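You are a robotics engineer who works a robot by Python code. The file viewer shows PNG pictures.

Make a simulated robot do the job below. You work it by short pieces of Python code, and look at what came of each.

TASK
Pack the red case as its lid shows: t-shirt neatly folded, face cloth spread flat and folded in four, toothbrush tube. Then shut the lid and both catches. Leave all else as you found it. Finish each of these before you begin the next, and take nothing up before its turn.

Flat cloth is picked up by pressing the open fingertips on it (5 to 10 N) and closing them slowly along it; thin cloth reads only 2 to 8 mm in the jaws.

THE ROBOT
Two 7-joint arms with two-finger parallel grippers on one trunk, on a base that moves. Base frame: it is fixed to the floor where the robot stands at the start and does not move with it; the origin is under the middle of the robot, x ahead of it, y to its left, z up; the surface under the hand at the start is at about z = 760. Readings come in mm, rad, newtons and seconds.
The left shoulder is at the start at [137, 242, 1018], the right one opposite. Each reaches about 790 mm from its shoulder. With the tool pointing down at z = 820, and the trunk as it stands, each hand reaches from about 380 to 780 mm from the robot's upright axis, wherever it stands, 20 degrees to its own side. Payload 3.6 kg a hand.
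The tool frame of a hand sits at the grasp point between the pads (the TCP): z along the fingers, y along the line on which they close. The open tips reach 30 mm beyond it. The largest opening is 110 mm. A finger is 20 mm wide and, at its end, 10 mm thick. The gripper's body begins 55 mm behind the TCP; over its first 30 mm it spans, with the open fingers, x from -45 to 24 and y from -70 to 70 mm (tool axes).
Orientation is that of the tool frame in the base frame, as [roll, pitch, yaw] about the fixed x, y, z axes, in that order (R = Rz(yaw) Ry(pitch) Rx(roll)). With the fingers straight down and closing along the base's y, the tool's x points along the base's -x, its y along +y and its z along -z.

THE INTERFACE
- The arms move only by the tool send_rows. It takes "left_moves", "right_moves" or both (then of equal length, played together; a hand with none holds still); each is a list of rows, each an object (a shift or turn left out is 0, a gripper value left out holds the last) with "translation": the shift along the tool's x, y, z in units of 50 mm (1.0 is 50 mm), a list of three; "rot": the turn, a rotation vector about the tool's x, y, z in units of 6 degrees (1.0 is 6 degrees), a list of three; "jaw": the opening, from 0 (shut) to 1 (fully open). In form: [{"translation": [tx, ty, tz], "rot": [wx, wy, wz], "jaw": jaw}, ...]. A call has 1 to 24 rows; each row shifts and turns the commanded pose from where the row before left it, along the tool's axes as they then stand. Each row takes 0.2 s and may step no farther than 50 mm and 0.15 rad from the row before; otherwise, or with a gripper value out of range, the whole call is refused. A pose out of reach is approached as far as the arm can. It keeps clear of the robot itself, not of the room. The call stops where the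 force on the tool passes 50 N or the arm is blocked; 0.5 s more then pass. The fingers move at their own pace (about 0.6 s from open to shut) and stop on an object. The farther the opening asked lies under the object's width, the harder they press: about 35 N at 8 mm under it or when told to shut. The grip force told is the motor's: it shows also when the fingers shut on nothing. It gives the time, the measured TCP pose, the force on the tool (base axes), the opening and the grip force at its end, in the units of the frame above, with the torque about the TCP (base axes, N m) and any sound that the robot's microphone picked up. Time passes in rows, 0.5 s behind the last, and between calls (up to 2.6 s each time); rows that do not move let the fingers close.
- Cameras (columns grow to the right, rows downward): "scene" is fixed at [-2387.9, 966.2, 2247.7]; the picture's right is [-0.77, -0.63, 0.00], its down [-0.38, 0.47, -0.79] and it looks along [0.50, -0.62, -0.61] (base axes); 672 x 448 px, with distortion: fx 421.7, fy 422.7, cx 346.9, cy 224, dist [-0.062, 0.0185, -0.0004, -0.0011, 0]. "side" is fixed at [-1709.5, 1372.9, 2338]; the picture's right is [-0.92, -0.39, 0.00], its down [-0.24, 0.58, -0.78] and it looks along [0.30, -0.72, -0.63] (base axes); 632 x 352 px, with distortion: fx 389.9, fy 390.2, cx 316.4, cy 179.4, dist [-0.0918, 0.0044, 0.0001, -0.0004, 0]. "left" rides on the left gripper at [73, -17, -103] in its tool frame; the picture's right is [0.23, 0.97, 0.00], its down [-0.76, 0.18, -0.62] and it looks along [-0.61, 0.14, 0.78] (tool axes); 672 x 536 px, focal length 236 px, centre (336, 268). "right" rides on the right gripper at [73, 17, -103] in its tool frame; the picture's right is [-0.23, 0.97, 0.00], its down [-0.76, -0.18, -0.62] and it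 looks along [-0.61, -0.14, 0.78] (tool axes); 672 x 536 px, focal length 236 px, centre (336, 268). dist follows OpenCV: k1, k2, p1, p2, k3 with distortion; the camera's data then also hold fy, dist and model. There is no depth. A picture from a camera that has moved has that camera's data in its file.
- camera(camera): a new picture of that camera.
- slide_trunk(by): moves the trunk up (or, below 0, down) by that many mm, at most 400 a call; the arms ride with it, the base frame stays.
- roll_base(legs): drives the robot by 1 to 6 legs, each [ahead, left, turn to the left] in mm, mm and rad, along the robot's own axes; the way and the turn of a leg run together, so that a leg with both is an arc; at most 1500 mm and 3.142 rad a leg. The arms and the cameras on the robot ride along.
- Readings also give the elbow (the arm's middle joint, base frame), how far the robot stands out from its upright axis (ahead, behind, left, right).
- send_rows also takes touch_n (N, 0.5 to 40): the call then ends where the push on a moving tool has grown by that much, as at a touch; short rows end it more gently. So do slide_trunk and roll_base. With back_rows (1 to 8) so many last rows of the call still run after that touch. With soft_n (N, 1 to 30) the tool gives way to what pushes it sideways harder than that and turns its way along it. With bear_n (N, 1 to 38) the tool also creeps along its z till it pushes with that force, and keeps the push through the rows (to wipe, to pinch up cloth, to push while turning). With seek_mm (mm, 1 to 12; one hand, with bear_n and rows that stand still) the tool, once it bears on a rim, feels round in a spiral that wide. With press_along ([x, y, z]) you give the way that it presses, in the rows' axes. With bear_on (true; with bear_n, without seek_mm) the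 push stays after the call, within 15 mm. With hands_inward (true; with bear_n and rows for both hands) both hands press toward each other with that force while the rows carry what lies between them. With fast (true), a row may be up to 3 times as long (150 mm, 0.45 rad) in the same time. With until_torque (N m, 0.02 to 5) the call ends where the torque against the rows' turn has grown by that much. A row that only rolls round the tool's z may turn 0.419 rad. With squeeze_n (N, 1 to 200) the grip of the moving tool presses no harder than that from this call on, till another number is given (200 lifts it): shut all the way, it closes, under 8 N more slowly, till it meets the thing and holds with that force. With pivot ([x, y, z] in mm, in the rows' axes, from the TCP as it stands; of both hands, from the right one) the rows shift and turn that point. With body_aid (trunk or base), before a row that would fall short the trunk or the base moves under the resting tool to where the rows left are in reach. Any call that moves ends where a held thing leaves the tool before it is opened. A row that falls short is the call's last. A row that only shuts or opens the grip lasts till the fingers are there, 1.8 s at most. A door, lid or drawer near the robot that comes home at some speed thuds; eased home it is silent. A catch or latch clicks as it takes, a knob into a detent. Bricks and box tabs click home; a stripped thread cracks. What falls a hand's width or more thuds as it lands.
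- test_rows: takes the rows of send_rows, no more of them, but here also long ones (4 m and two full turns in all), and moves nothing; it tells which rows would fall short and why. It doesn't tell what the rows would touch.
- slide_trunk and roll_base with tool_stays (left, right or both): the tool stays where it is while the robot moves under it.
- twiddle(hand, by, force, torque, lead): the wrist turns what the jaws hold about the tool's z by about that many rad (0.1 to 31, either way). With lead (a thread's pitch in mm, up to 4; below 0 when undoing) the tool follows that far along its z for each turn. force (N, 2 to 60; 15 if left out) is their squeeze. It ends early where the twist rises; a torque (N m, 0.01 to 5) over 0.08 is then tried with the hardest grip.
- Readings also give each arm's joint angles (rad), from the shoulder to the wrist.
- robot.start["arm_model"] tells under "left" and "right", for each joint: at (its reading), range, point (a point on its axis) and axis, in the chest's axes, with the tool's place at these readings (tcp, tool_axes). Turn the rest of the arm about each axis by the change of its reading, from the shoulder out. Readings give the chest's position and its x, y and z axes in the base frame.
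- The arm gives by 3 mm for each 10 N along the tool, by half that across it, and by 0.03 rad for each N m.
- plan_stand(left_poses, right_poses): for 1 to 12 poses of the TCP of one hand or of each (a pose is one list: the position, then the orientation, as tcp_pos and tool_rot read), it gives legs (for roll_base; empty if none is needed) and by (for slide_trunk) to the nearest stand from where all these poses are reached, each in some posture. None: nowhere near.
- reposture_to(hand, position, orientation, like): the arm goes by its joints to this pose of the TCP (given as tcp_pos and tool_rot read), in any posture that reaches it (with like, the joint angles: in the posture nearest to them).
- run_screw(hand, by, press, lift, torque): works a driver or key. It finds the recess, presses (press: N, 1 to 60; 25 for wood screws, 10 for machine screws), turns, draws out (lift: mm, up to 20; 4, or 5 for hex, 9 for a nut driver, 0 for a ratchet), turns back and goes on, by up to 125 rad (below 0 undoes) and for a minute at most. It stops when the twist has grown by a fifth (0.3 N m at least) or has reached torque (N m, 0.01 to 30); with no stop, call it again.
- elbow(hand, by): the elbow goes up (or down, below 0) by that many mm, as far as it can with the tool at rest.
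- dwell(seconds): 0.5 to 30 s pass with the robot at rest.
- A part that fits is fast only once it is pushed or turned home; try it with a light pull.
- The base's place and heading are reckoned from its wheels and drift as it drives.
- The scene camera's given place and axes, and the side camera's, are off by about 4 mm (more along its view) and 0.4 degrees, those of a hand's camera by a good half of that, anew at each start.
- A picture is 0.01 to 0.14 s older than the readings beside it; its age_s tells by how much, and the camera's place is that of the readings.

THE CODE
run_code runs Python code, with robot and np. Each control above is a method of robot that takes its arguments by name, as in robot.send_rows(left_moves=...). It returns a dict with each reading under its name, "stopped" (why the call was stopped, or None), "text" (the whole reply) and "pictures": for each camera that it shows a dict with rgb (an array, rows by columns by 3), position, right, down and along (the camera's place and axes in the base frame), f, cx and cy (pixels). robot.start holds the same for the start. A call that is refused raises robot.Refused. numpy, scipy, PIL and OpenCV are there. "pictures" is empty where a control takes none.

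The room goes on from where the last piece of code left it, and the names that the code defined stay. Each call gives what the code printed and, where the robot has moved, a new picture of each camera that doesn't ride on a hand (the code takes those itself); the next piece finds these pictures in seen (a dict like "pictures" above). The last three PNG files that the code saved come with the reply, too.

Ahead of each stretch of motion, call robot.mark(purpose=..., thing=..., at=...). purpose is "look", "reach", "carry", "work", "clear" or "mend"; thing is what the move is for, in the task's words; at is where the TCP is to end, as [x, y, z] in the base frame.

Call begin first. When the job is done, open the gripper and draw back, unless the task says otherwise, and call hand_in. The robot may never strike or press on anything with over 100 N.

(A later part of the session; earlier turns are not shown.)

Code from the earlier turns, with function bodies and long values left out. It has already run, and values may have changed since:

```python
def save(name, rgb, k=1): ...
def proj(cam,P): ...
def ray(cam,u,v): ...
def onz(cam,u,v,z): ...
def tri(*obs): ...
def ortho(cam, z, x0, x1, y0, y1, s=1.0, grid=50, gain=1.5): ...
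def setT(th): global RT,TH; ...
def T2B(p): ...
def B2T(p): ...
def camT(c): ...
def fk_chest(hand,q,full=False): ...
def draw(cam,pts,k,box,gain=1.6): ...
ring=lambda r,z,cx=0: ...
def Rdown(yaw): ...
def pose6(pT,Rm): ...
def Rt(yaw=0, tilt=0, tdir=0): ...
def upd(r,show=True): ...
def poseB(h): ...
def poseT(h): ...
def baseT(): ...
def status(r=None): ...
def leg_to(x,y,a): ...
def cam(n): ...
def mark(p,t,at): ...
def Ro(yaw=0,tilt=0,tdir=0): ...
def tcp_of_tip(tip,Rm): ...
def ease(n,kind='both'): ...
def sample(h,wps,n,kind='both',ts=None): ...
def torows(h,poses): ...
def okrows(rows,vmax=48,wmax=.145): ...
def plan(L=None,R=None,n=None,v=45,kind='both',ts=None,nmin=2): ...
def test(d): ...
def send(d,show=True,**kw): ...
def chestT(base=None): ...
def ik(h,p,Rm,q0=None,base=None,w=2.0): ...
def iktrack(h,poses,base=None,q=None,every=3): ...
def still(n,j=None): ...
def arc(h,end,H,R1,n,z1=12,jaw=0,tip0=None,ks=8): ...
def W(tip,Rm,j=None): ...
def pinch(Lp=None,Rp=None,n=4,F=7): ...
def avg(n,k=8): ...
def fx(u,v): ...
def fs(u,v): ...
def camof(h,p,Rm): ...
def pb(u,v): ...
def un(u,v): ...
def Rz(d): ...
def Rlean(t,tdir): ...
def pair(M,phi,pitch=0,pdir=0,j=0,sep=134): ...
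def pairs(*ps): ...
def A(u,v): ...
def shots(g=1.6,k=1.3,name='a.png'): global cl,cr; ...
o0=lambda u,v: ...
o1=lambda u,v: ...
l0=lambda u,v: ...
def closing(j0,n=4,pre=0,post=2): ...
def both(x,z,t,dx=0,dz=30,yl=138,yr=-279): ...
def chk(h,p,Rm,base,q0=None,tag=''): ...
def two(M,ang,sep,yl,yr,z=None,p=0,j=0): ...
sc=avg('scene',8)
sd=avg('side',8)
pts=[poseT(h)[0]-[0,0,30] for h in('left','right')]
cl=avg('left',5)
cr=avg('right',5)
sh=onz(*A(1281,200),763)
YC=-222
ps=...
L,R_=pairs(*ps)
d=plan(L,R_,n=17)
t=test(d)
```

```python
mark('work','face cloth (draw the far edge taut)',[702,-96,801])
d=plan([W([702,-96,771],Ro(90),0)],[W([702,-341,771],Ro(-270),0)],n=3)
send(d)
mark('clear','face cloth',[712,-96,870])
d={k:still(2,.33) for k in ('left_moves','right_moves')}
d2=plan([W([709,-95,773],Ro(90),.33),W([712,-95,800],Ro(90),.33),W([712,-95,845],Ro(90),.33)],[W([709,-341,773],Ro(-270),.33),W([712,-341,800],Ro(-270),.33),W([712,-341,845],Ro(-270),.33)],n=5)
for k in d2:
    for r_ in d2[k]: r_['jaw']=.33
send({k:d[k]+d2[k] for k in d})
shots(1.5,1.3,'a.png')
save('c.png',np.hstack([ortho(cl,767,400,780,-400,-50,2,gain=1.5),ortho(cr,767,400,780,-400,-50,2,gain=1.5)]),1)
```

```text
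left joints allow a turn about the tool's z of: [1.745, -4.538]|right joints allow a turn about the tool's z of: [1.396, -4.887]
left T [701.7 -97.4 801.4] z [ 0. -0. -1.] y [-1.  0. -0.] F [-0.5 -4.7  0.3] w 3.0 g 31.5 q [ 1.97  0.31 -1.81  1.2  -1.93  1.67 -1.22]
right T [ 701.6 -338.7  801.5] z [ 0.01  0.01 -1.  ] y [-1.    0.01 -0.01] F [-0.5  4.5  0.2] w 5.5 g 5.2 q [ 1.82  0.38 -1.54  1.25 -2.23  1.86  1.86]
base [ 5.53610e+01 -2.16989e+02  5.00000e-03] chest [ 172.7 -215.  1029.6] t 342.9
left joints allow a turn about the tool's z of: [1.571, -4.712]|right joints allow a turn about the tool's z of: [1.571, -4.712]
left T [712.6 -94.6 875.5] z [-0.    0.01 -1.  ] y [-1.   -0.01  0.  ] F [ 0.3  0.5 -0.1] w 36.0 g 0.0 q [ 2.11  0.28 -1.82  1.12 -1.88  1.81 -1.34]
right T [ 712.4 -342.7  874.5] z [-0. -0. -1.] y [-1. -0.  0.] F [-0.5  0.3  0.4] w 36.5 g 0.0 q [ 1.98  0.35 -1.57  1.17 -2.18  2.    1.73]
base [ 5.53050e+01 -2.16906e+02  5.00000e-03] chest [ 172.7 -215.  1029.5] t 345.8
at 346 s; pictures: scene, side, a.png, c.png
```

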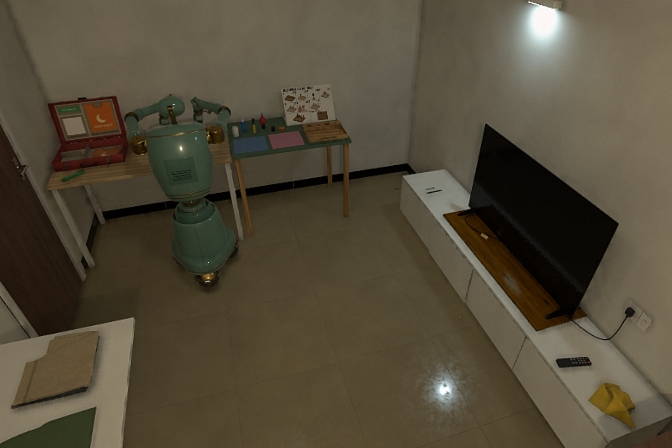

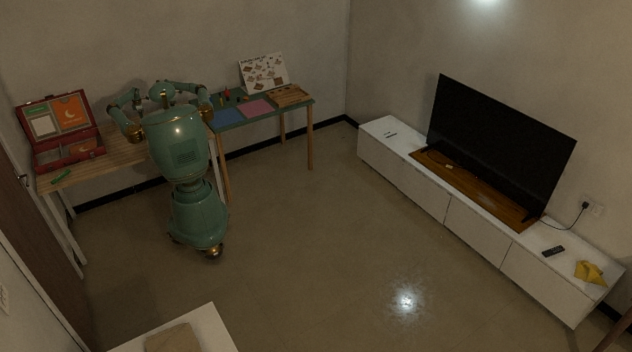

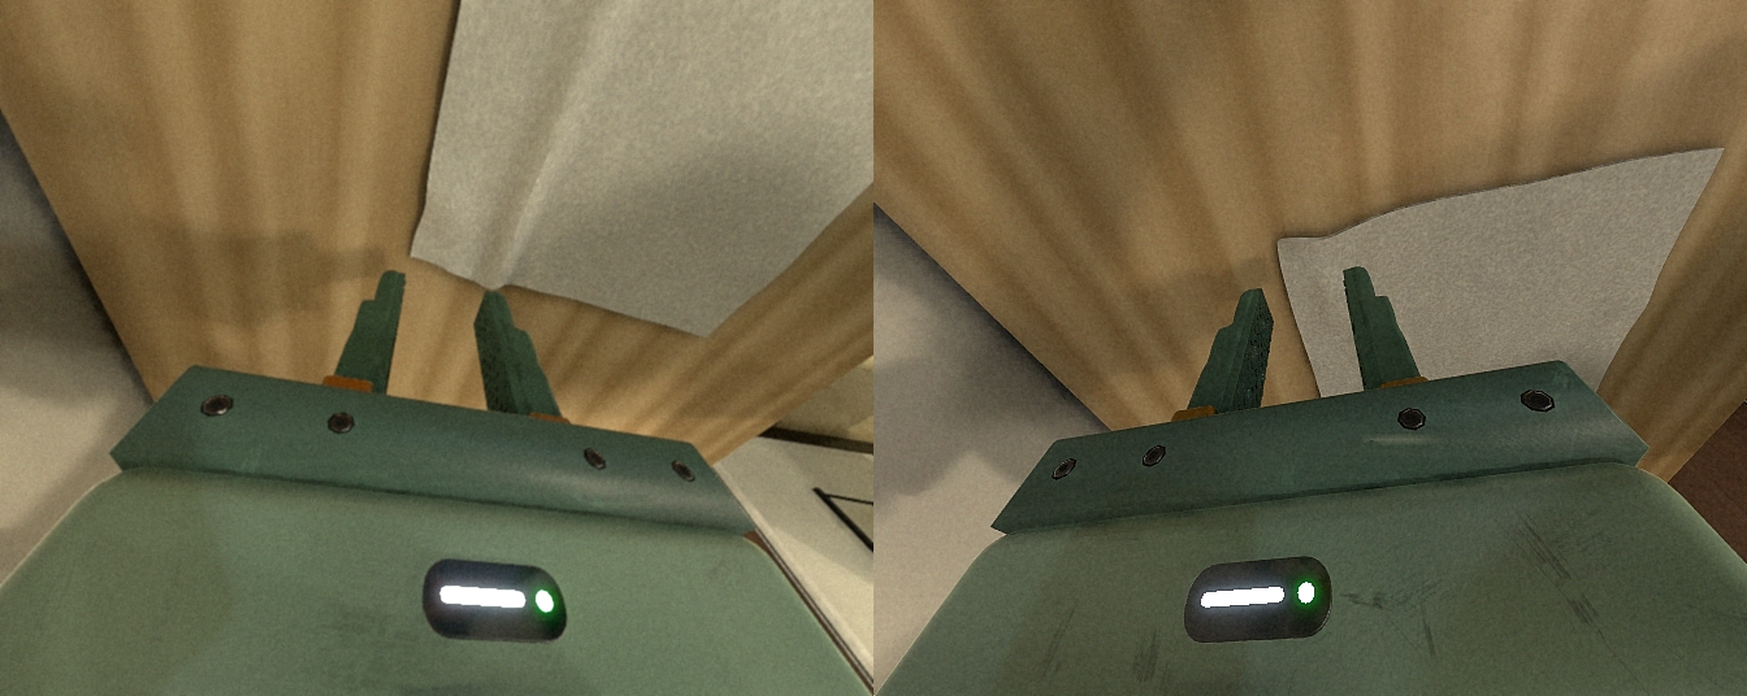

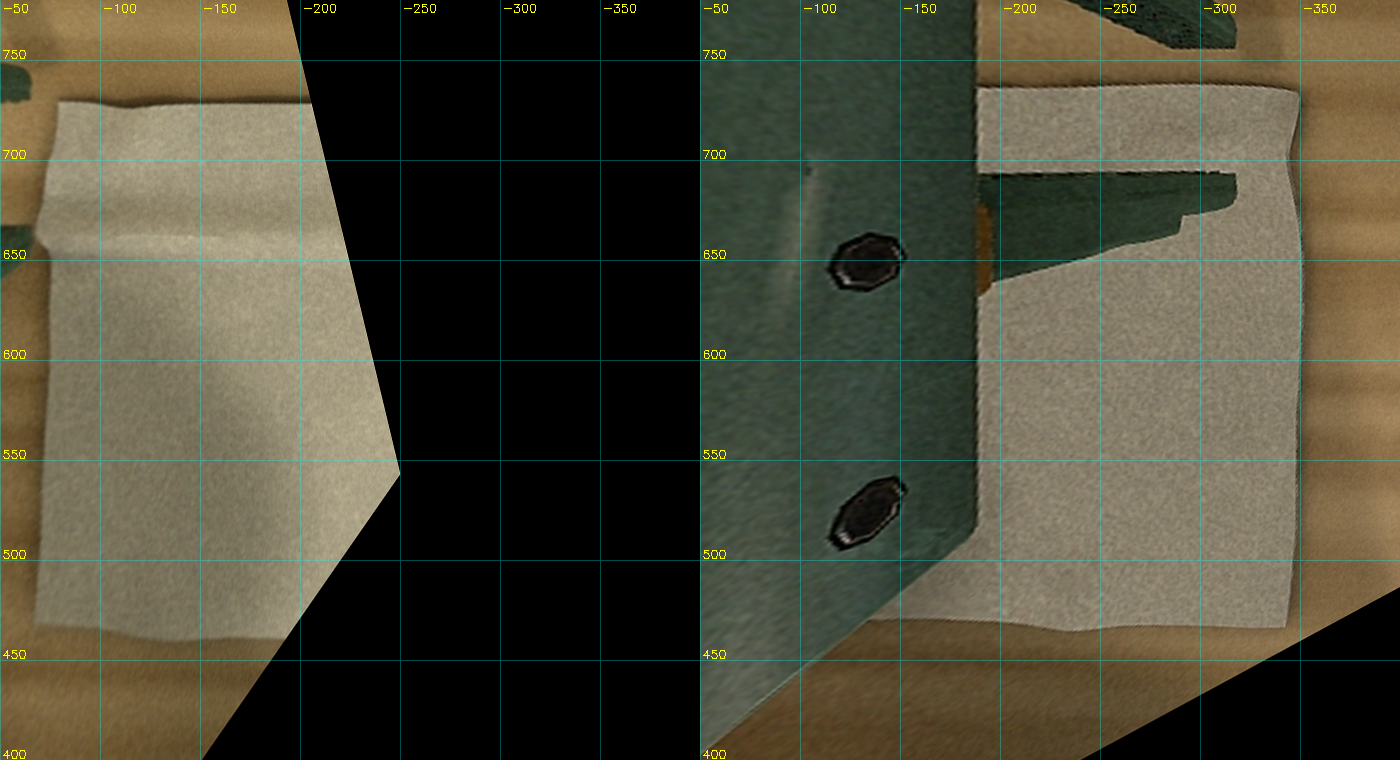

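```python
mark('work','face cloth (smooth the wrinkle)',[722,-96,815])
d=plan([([711,-96,800],Ro(90),.33)],[([712,-336,835],Ro(-270),.33)],n=3); send(d,show=False)
r=send({'left_moves':still(2,.33)},bear_n=4)
p=poseT('left')[0]
d=plan([([p[0]+9,p[1],p[2]],Ro(90),.33)],None,n=2); send(d,bear_n=4)
p=poseT('left')[0]
d=plan([([p[0],p[1],812],Ro(90),.33),([p[0]-6,p[1],828],Ro(90),.33)],None,n=2); send(d)
shots(1.5,1.3,'a.png')
save('c.png',np.hstack([ortho(cl,767,400,780,-400,-50,2,gain=1.5),ortho(cr,767,400,780,-400,-50,2,gain=1.5)]),1)
```

```text
left joints allow a turn about the tool's z of: [1.745, -4.538]
left T [711.3 -95.6 796.4] z [ 0.   -0.01 -1.  ] y [-1.  0. -0.] F [-0.4  0.2  0.4] w 36.0 g 0.0 q [ 1.96  0.29 -1.82  1.14 -1.92  1.66 -1.25]
right T [ 711.9 -336.2  835.3] z [-0.   -0.01 -1.  ] y [-1. -0.  0.] F [-0.2 -0.   0.2] w 36.5 g 0.0 q [ 1.9   0.34 -1.56  1.17 -2.2   1.93  1.78]
base [ 5.53050e+01 -2.16906e+02  5.00000e-03] chest [ 172.7 -215.  1029.5] t 347.7
left joints allow a turn about the tool's z of: [1.745, -4.538]
left T [719.1 -96.1 794.5] z [ 0.  0. -1.] y [-1.  0. -0.] F [-1.2 -0.1  1.9] w 36.0 g 0.3 q [ 1.96  0.26 -1.83  1.08 -1.91  1.66 -1.29]
right T [ 711.7 -336.4  835.6] z [-0.   -0.01 -1.  ] y [-1. -0.  0.] F [-0.   0.2  0.1] w 36.5 g 0.0 q [ 1.9   0.34 -1.56  1.17 -2.2   1.93  1.78]
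base [ 5.52220e+01 -2.16961e+02  5.00000e-03] chest [ 172.5 -215.3 1029.6] t 348.4
left joints allow a turn about the tool's z of: [1.745, -4.538]
left T [713.6 -95.9 826.6] z [ 0.  0. -1.] y [-1.   -0.01 -0.  ] F [-0.4  0.3 -0.4] w 36.0 g 0.0 q [ 2.02  0.28 -1.82  1.13 -1.9   1.71 -1.28]
right T [ 712.  -336.2  835.3] z [-0.   -0.01 -1.  ] y [-1. -0.  0.] F [-0.3  0.3  0.4] w 36.5 g 0.1 q [ 1.9   0.34 -1.56  1.17 -2.2   1.93  1.78]
base [ 5.53050e+01 -2.16906e+02  5.00000e-03] chest [ 172.9 -215.  1029.5] t 349.3
at 349 s; pictures: scene, side, a.png, c.png
```

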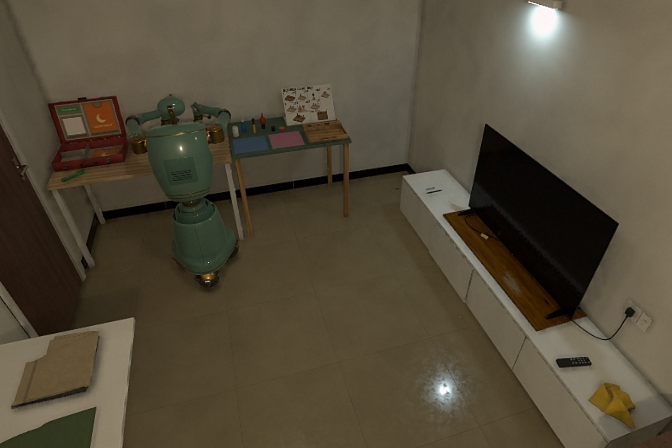

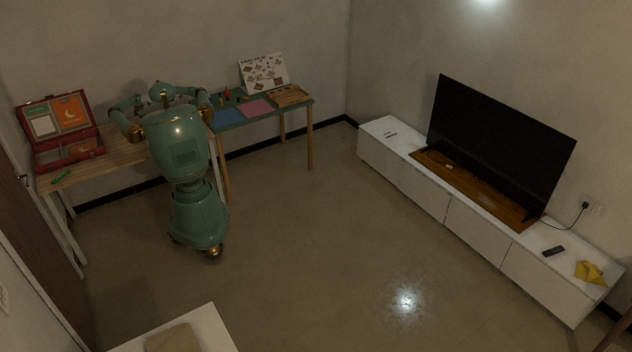

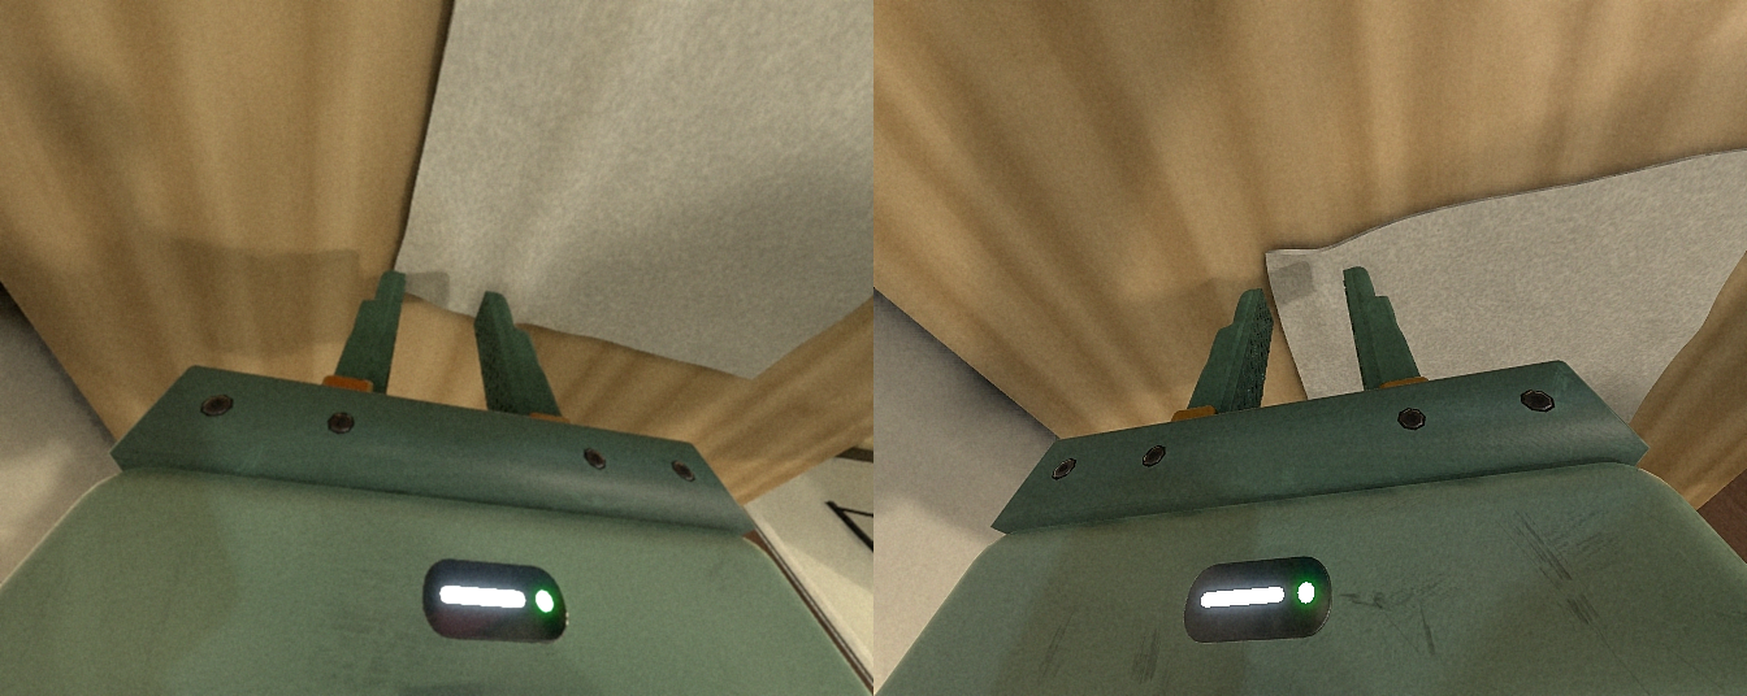

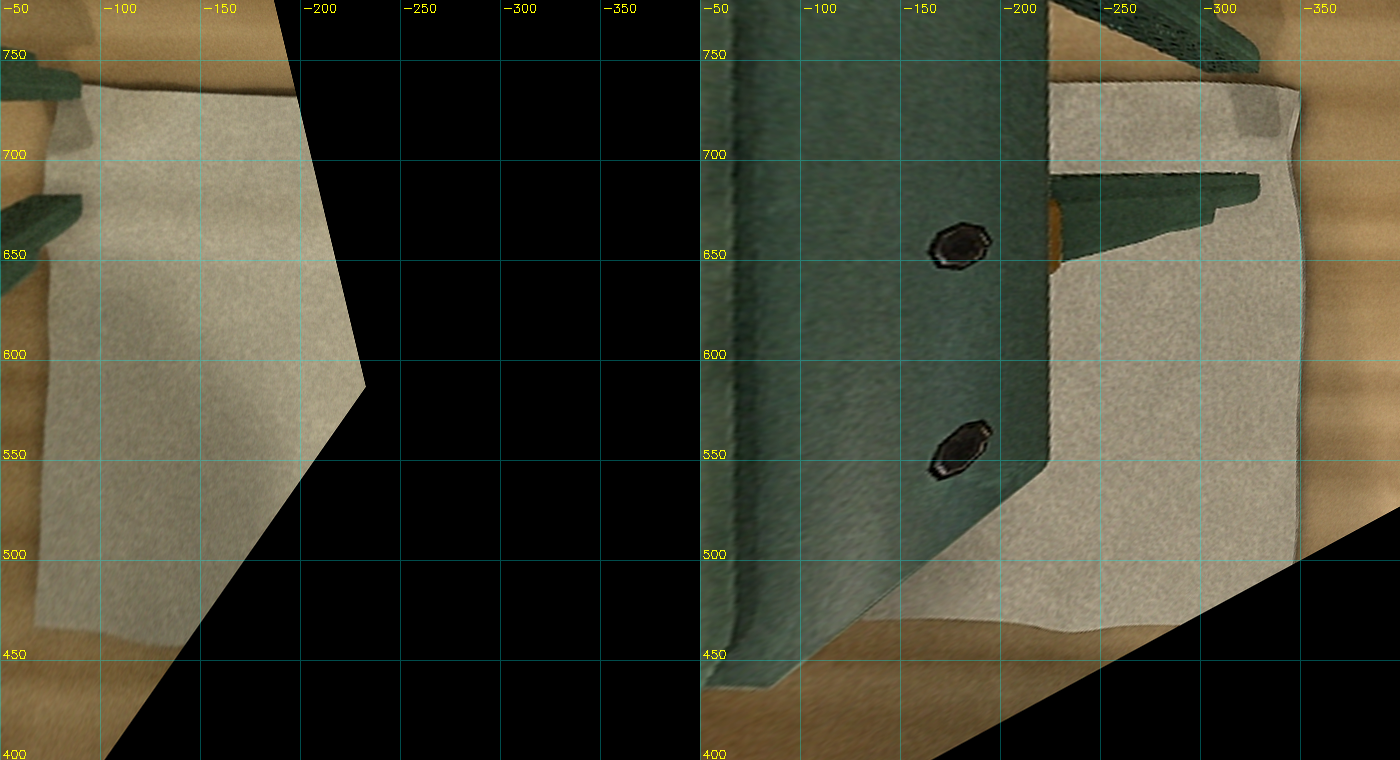

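```python
upd(robot.dwell(seconds=1.5),False)
mark('reach','face cloth (far corners)',[712,-92,794])
r=pinch(([712,-92,798],),([711,-334,798],),n=4,F=7)
shots(1.5,1.3,'a.png')
save('c.png',np.hstack([ortho(cl,767,400,780,-400,-50,2,gain=1.5),ortho(cr,767,400,780,-400,-50,2,gain=1.5)]),1)
```

```text
touch [('left', array([712. , -92.4, 793.7]), [0.9, 0.7, 9.3]), ('right', array([ 711.1, -333.9,  795.8]), [0.7, -1.8, 9.2])]
left joints allow a turn about the tool's z of: [1.745, -4.538]|right joints allow a turn about the tool's z of: [1.396, -4.887]
left T [711.8 -92.5 793.9] z [ 0.  0. -1.] y [-1.   -0.01 -0.  ] F [-1.   0.4  7.4] w 6.5 g 7.0 q [ 1.96  0.29 -1.83  1.13 -1.92  1.65 -1.25]
right T [ 710.1 -333.1  796.1] z [ 0.01 -0.   -1.  ] y [-1.   -0.   -0.01] F [0.  0.5 6.2] w 7.0 g 3.8 q [ 1.82  0.34 -1.56  1.17 -2.22  1.85  1.83]
base [ 5.53050e+01 -2.16906e+02  5.00000e-03] chest [ 171.8 -215.2 1029.7] t 358.7
at 359 s; pictures: scene, side, a.png, c.png
```

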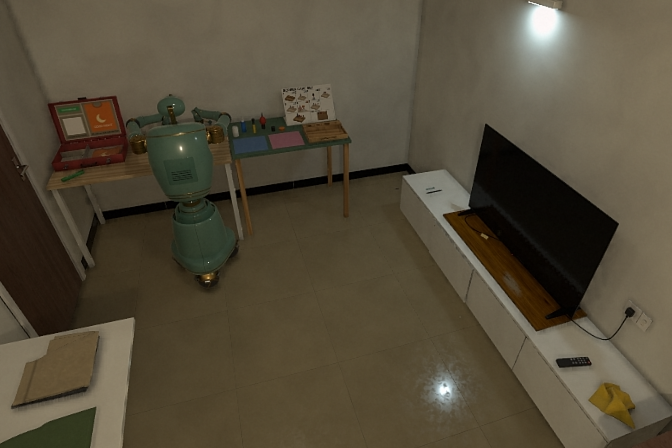

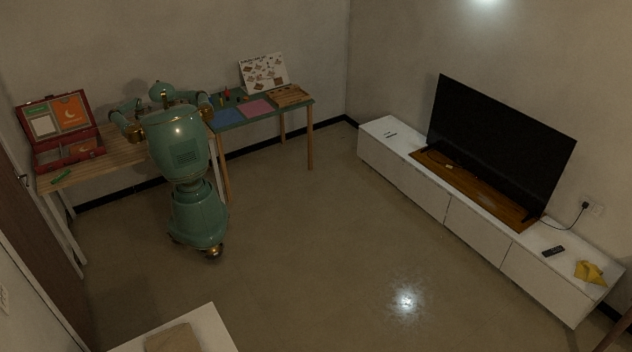

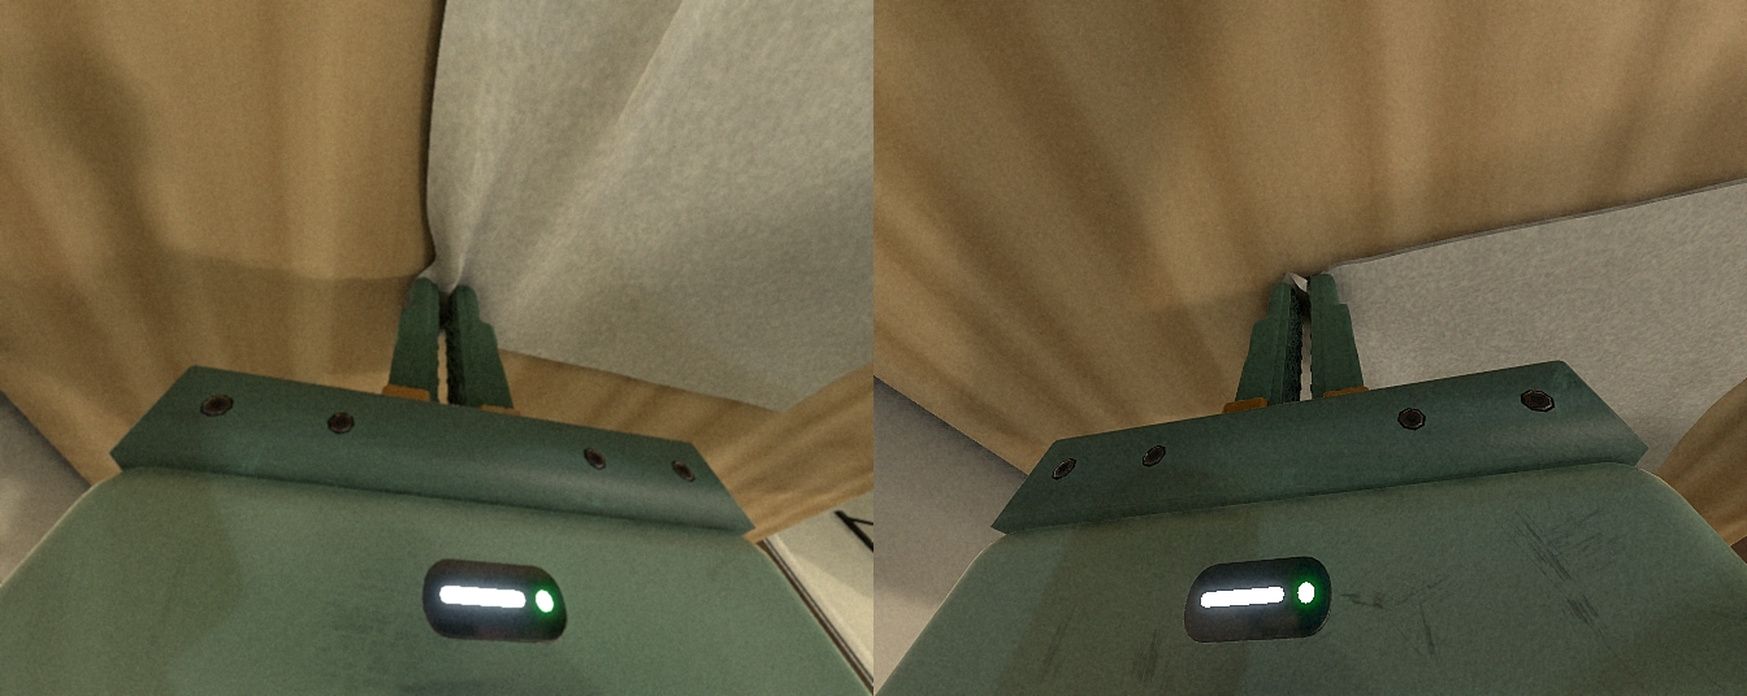

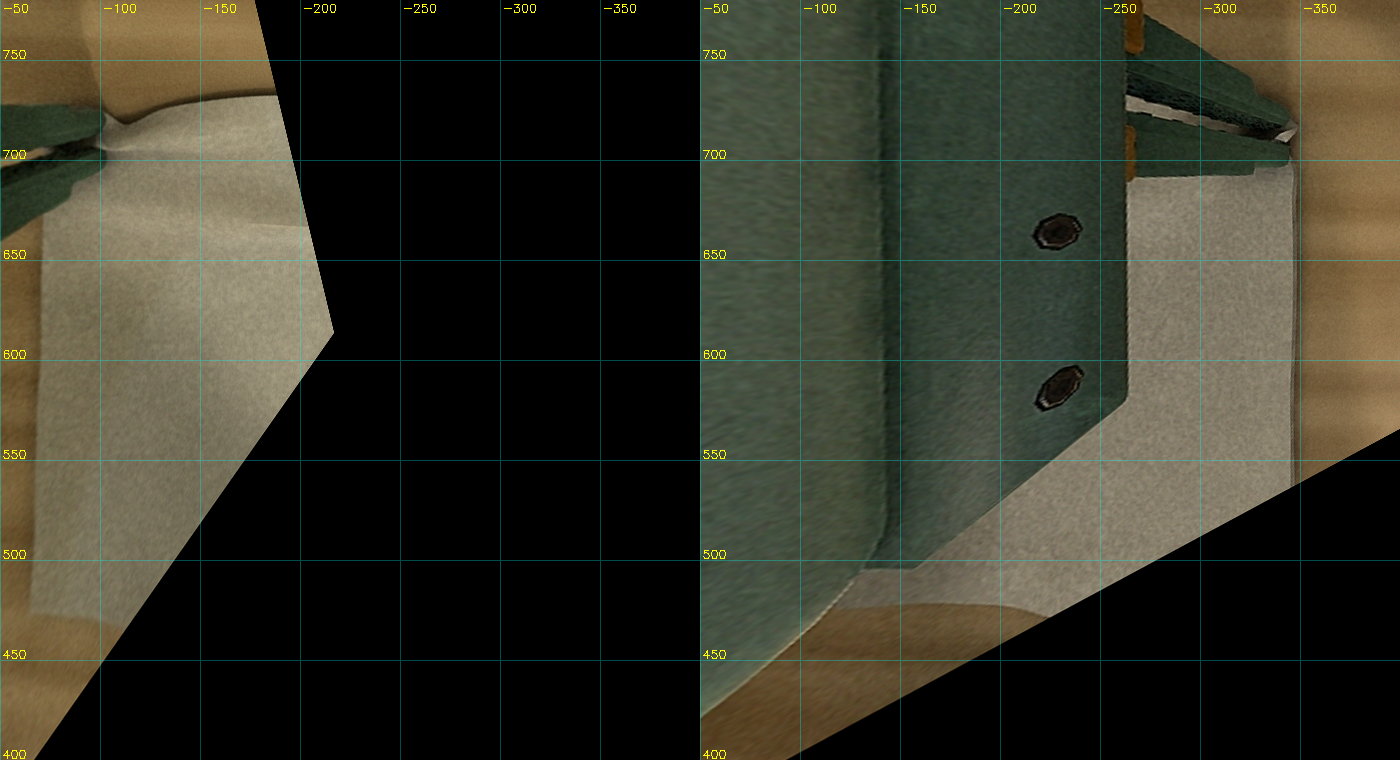

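```python
mark('work','face cloth (first fold)',[512,-84,805])
n=11
RL=Ro(90,22,0); RR=Ro(-270,22,0)
d={'left_moves':torows('left',arc('left',(524,-84),72,RL,n,z1=18)),'right_moves':torows('right',arc('right',(528,-325),72,RR,n,z1=18))}
print([okrows(v,49) for v in d.values()])
t=test(d)
if 'every row' in t['text'] and all(okrows(v,49) for v in d.values()):
    send(d)
    shots(1.5,1.3,'a.png')
    save('c.png',np.hstack([ortho(cl,767,400,780,-400,-50,2,gain=1.5),ortho(cr,767,400,780,-400,-50,2,gain=1.5)]),1)
```

```text
[True, True]
11 rows: every row is in reach
left joints allow a turn about the tool's z of: [3.316, -3.665]|right joints allow a turn about the tool's z of: [0.349, -6.283]
left T [513.7 -82.4 805.3] z [ 0.37 -0.   -0.93] y [-0.93  0.   -0.37] F [-0.1  0.9  0.2] w 5.8 g 4.7 q [ 2.06  0.65 -1.91  2.38 -2.53  1.65 -0.28]
right T [ 517.2 -324.2  807. ] z [ 0.37  0.   -0.93] y [-0.93  0.   -0.37] F [-0.1  0.5  0.2] w 3.8 g 34.7 q [ 1.8   0.63 -1.62  2.34 -2.72  1.96  2.66]
base [ 5.53050e+01 -2.16906e+02  5.00000e-03] chest [ 172.8 -215.  1029.5] t 362.2
at 362 s; pictures: scene, side, a.png, c.png
```

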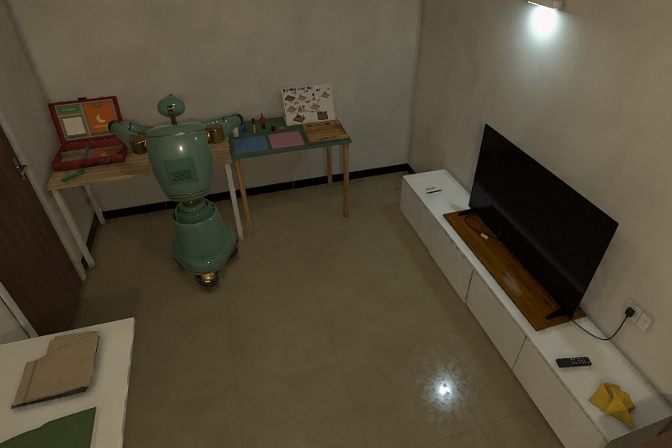

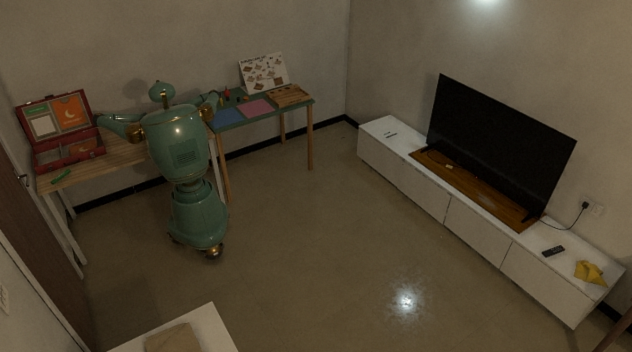

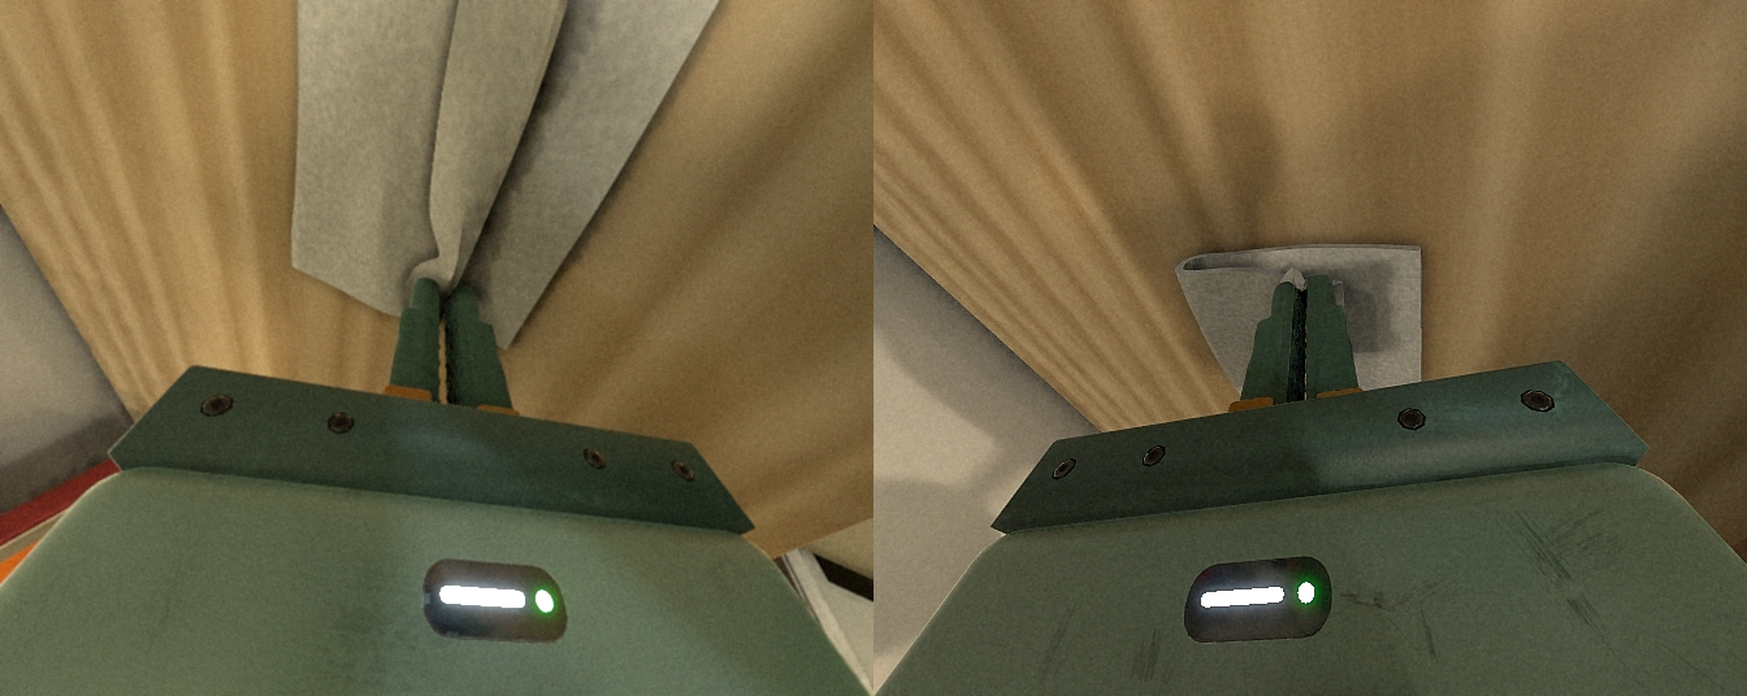

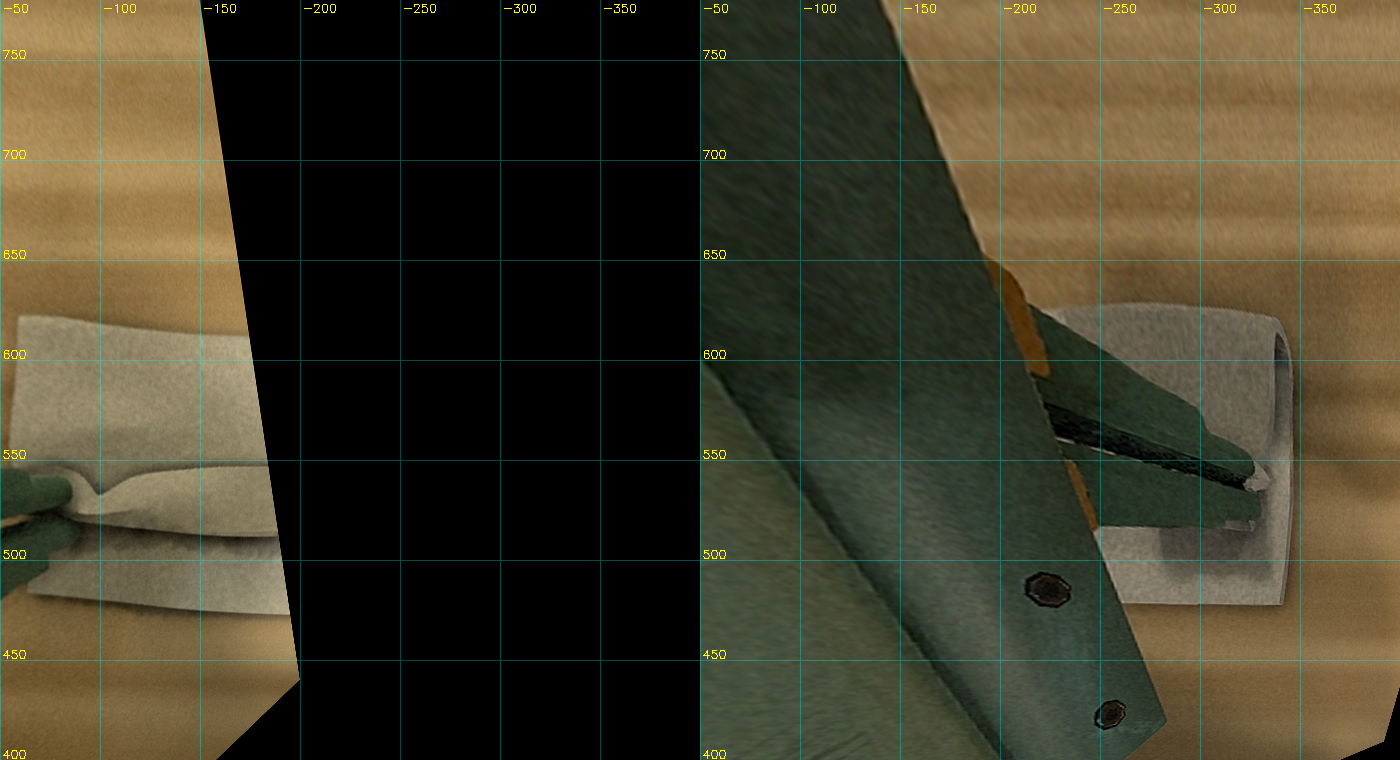

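```python
mark('clear','face cloth (lay the edge over and let go)',[462,-84,860])
def wl(x,z,t,j=.55): return W([x,-84,z],Ro(90,t,0),j)
def wr(x,z,t,j=.55): return W([x,-325,z+2],Ro(-270,t,0),j)
d=plan([wl(524,782,10)],[wr(528,782,10)],n=3); 
for k in d:
    for r_ in d[k]: r_['jaw']=.55
send(d,show=False)
pts=[(524,778,-4),(505,776,-8),(480,776,-8),(458,780,-8),(455,810,-6),(470,850,0)]
d=plan([wl(*p) for p in pts],[wr(p[0]+3,*p[1:]) for p in pts],n=11)
t=test(d)
if 'every row' in t['text']:
    send(d)
shots(1.5,1.3,'a.png')
save('c.png',np.hstack([ortho(cl,771,400,780,-400,-20,2,gain=1.5),ortho(cr,771,400,780,-400,-20,2,gain=1.5)]),1)
```

```text
11 rows: every row is in reach
left joints allow a turn about the tool's z of: [2.443, -4.189]|right joints allow a turn about the tool's z of: [1.047, -5.585]
left T [469.6 -84.6 880.1] z [ 0.  0. -1.] y [-1.  0. -0.] F [ 0.1  0.8 -0.2] w 60.8 g 0.1 q [ 2.17  0.68 -1.69  2.28 -1.93  1.78 -0.56]
right T [ 473.  -325.8  882.1] z [-0.  0. -1.] y [-1. -0.  0.] F [-0.1  0.4  0.4] w 60.2 g 0.1 q [ 1.89  0.62 -1.38  2.25 -2.19  2.13  2.48]
base [ 5.52220e+01 -2.16961e+02  5.00000e-03] chest [ 172.9 -215.2 1029.4] t 366.1
at 366 s; pictures: scene, side, a.png, c.png
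```

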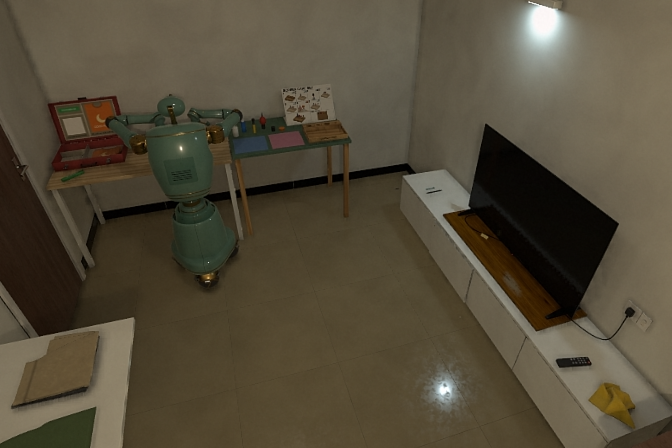

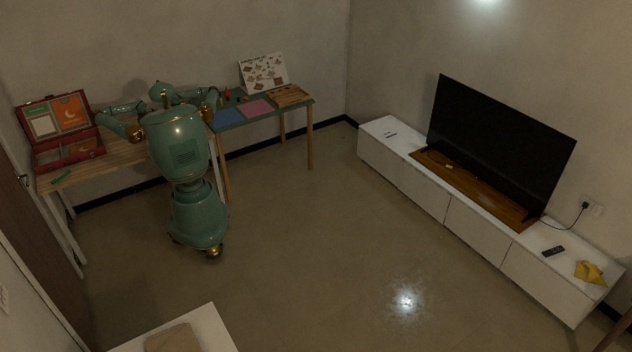

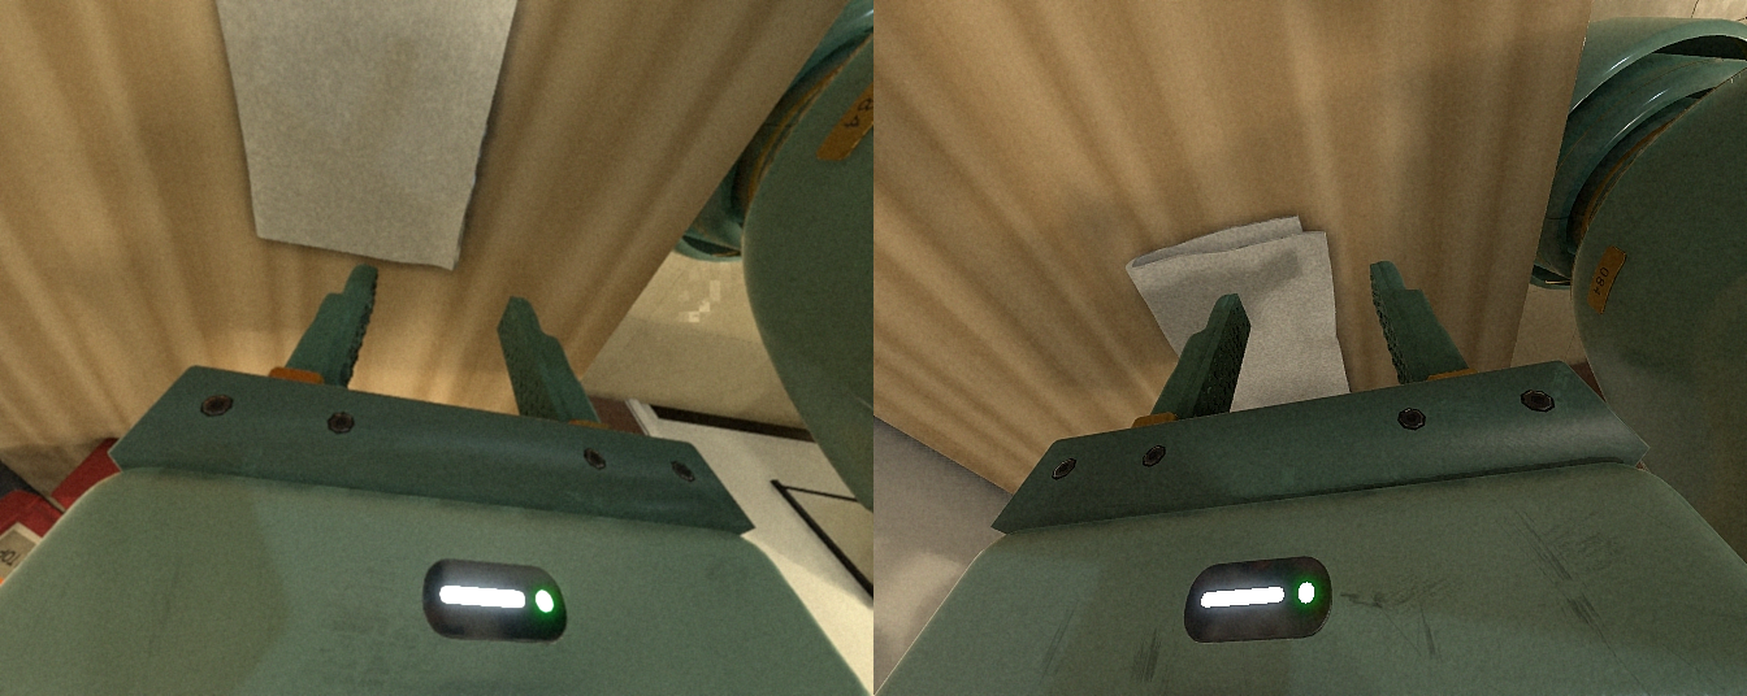

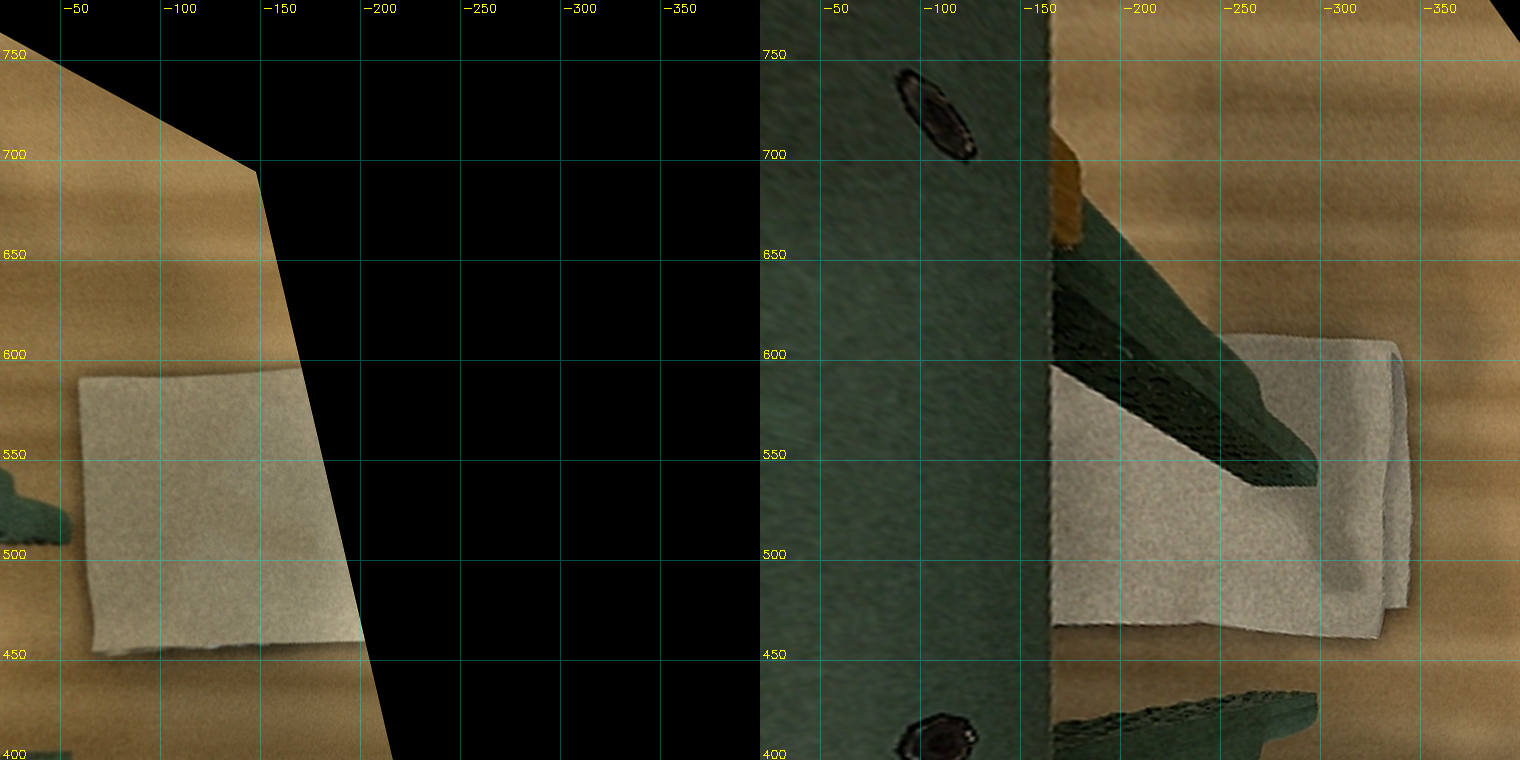

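```python
mark('reach','face cloth (end of the strip)',[535,-317,830])
RL=Ro(180,3,90)
d=plan([W([505,-190,850],Ro(130),.45),W([533,-316,805],RL,.38)],[([470,-440,915],Ro(-250),.4),([470,-490,935],Ro(-220),.3)],v=48)
t=test(d)
if 'every row' in t['text']:
    send(d)
shots(1.5,1.3,'a.png')
save('c.png',np.hstack([ortho(cl,771,400,700,-400,-20,2,gain=1.5),ortho(cr,771,400,700,-400,-20,2,gain=1.5)]),1)
```

```text
15 rows: every row is in reach
left joints allow a turn about the tool's z of: [4.014, -2.443]|right joints allow a turn about the tool's z of: [2.269, -4.189]
left T [ 532.6 -317.3  835. ] z [-0.01  0.05 -1.  ] y [ 0.   -1.   -0.05] F [-0.1  0.5  0.1] w 41.0 g 0.1 q [ 1.95 -0.13 -1.62  1.42 -2.12  1.91  0.93]
right T [ 470.5 -490.3  935.1] z [-0.  0. -1.] y [-0.64 -0.77  0.  ] F [0.2 0.1 0.3] w 34.0 g 0.1 q [ 2.15  1.2  -1.46  2.31 -2.04  2.2   1.08]
base [ 5.53050e+01 -2.16906e+02  5.00000e-03] chest [ 172.9 -215.4 1029.5] t 370.0
at 370 s; pictures: scene, side, a.png, c.png
```

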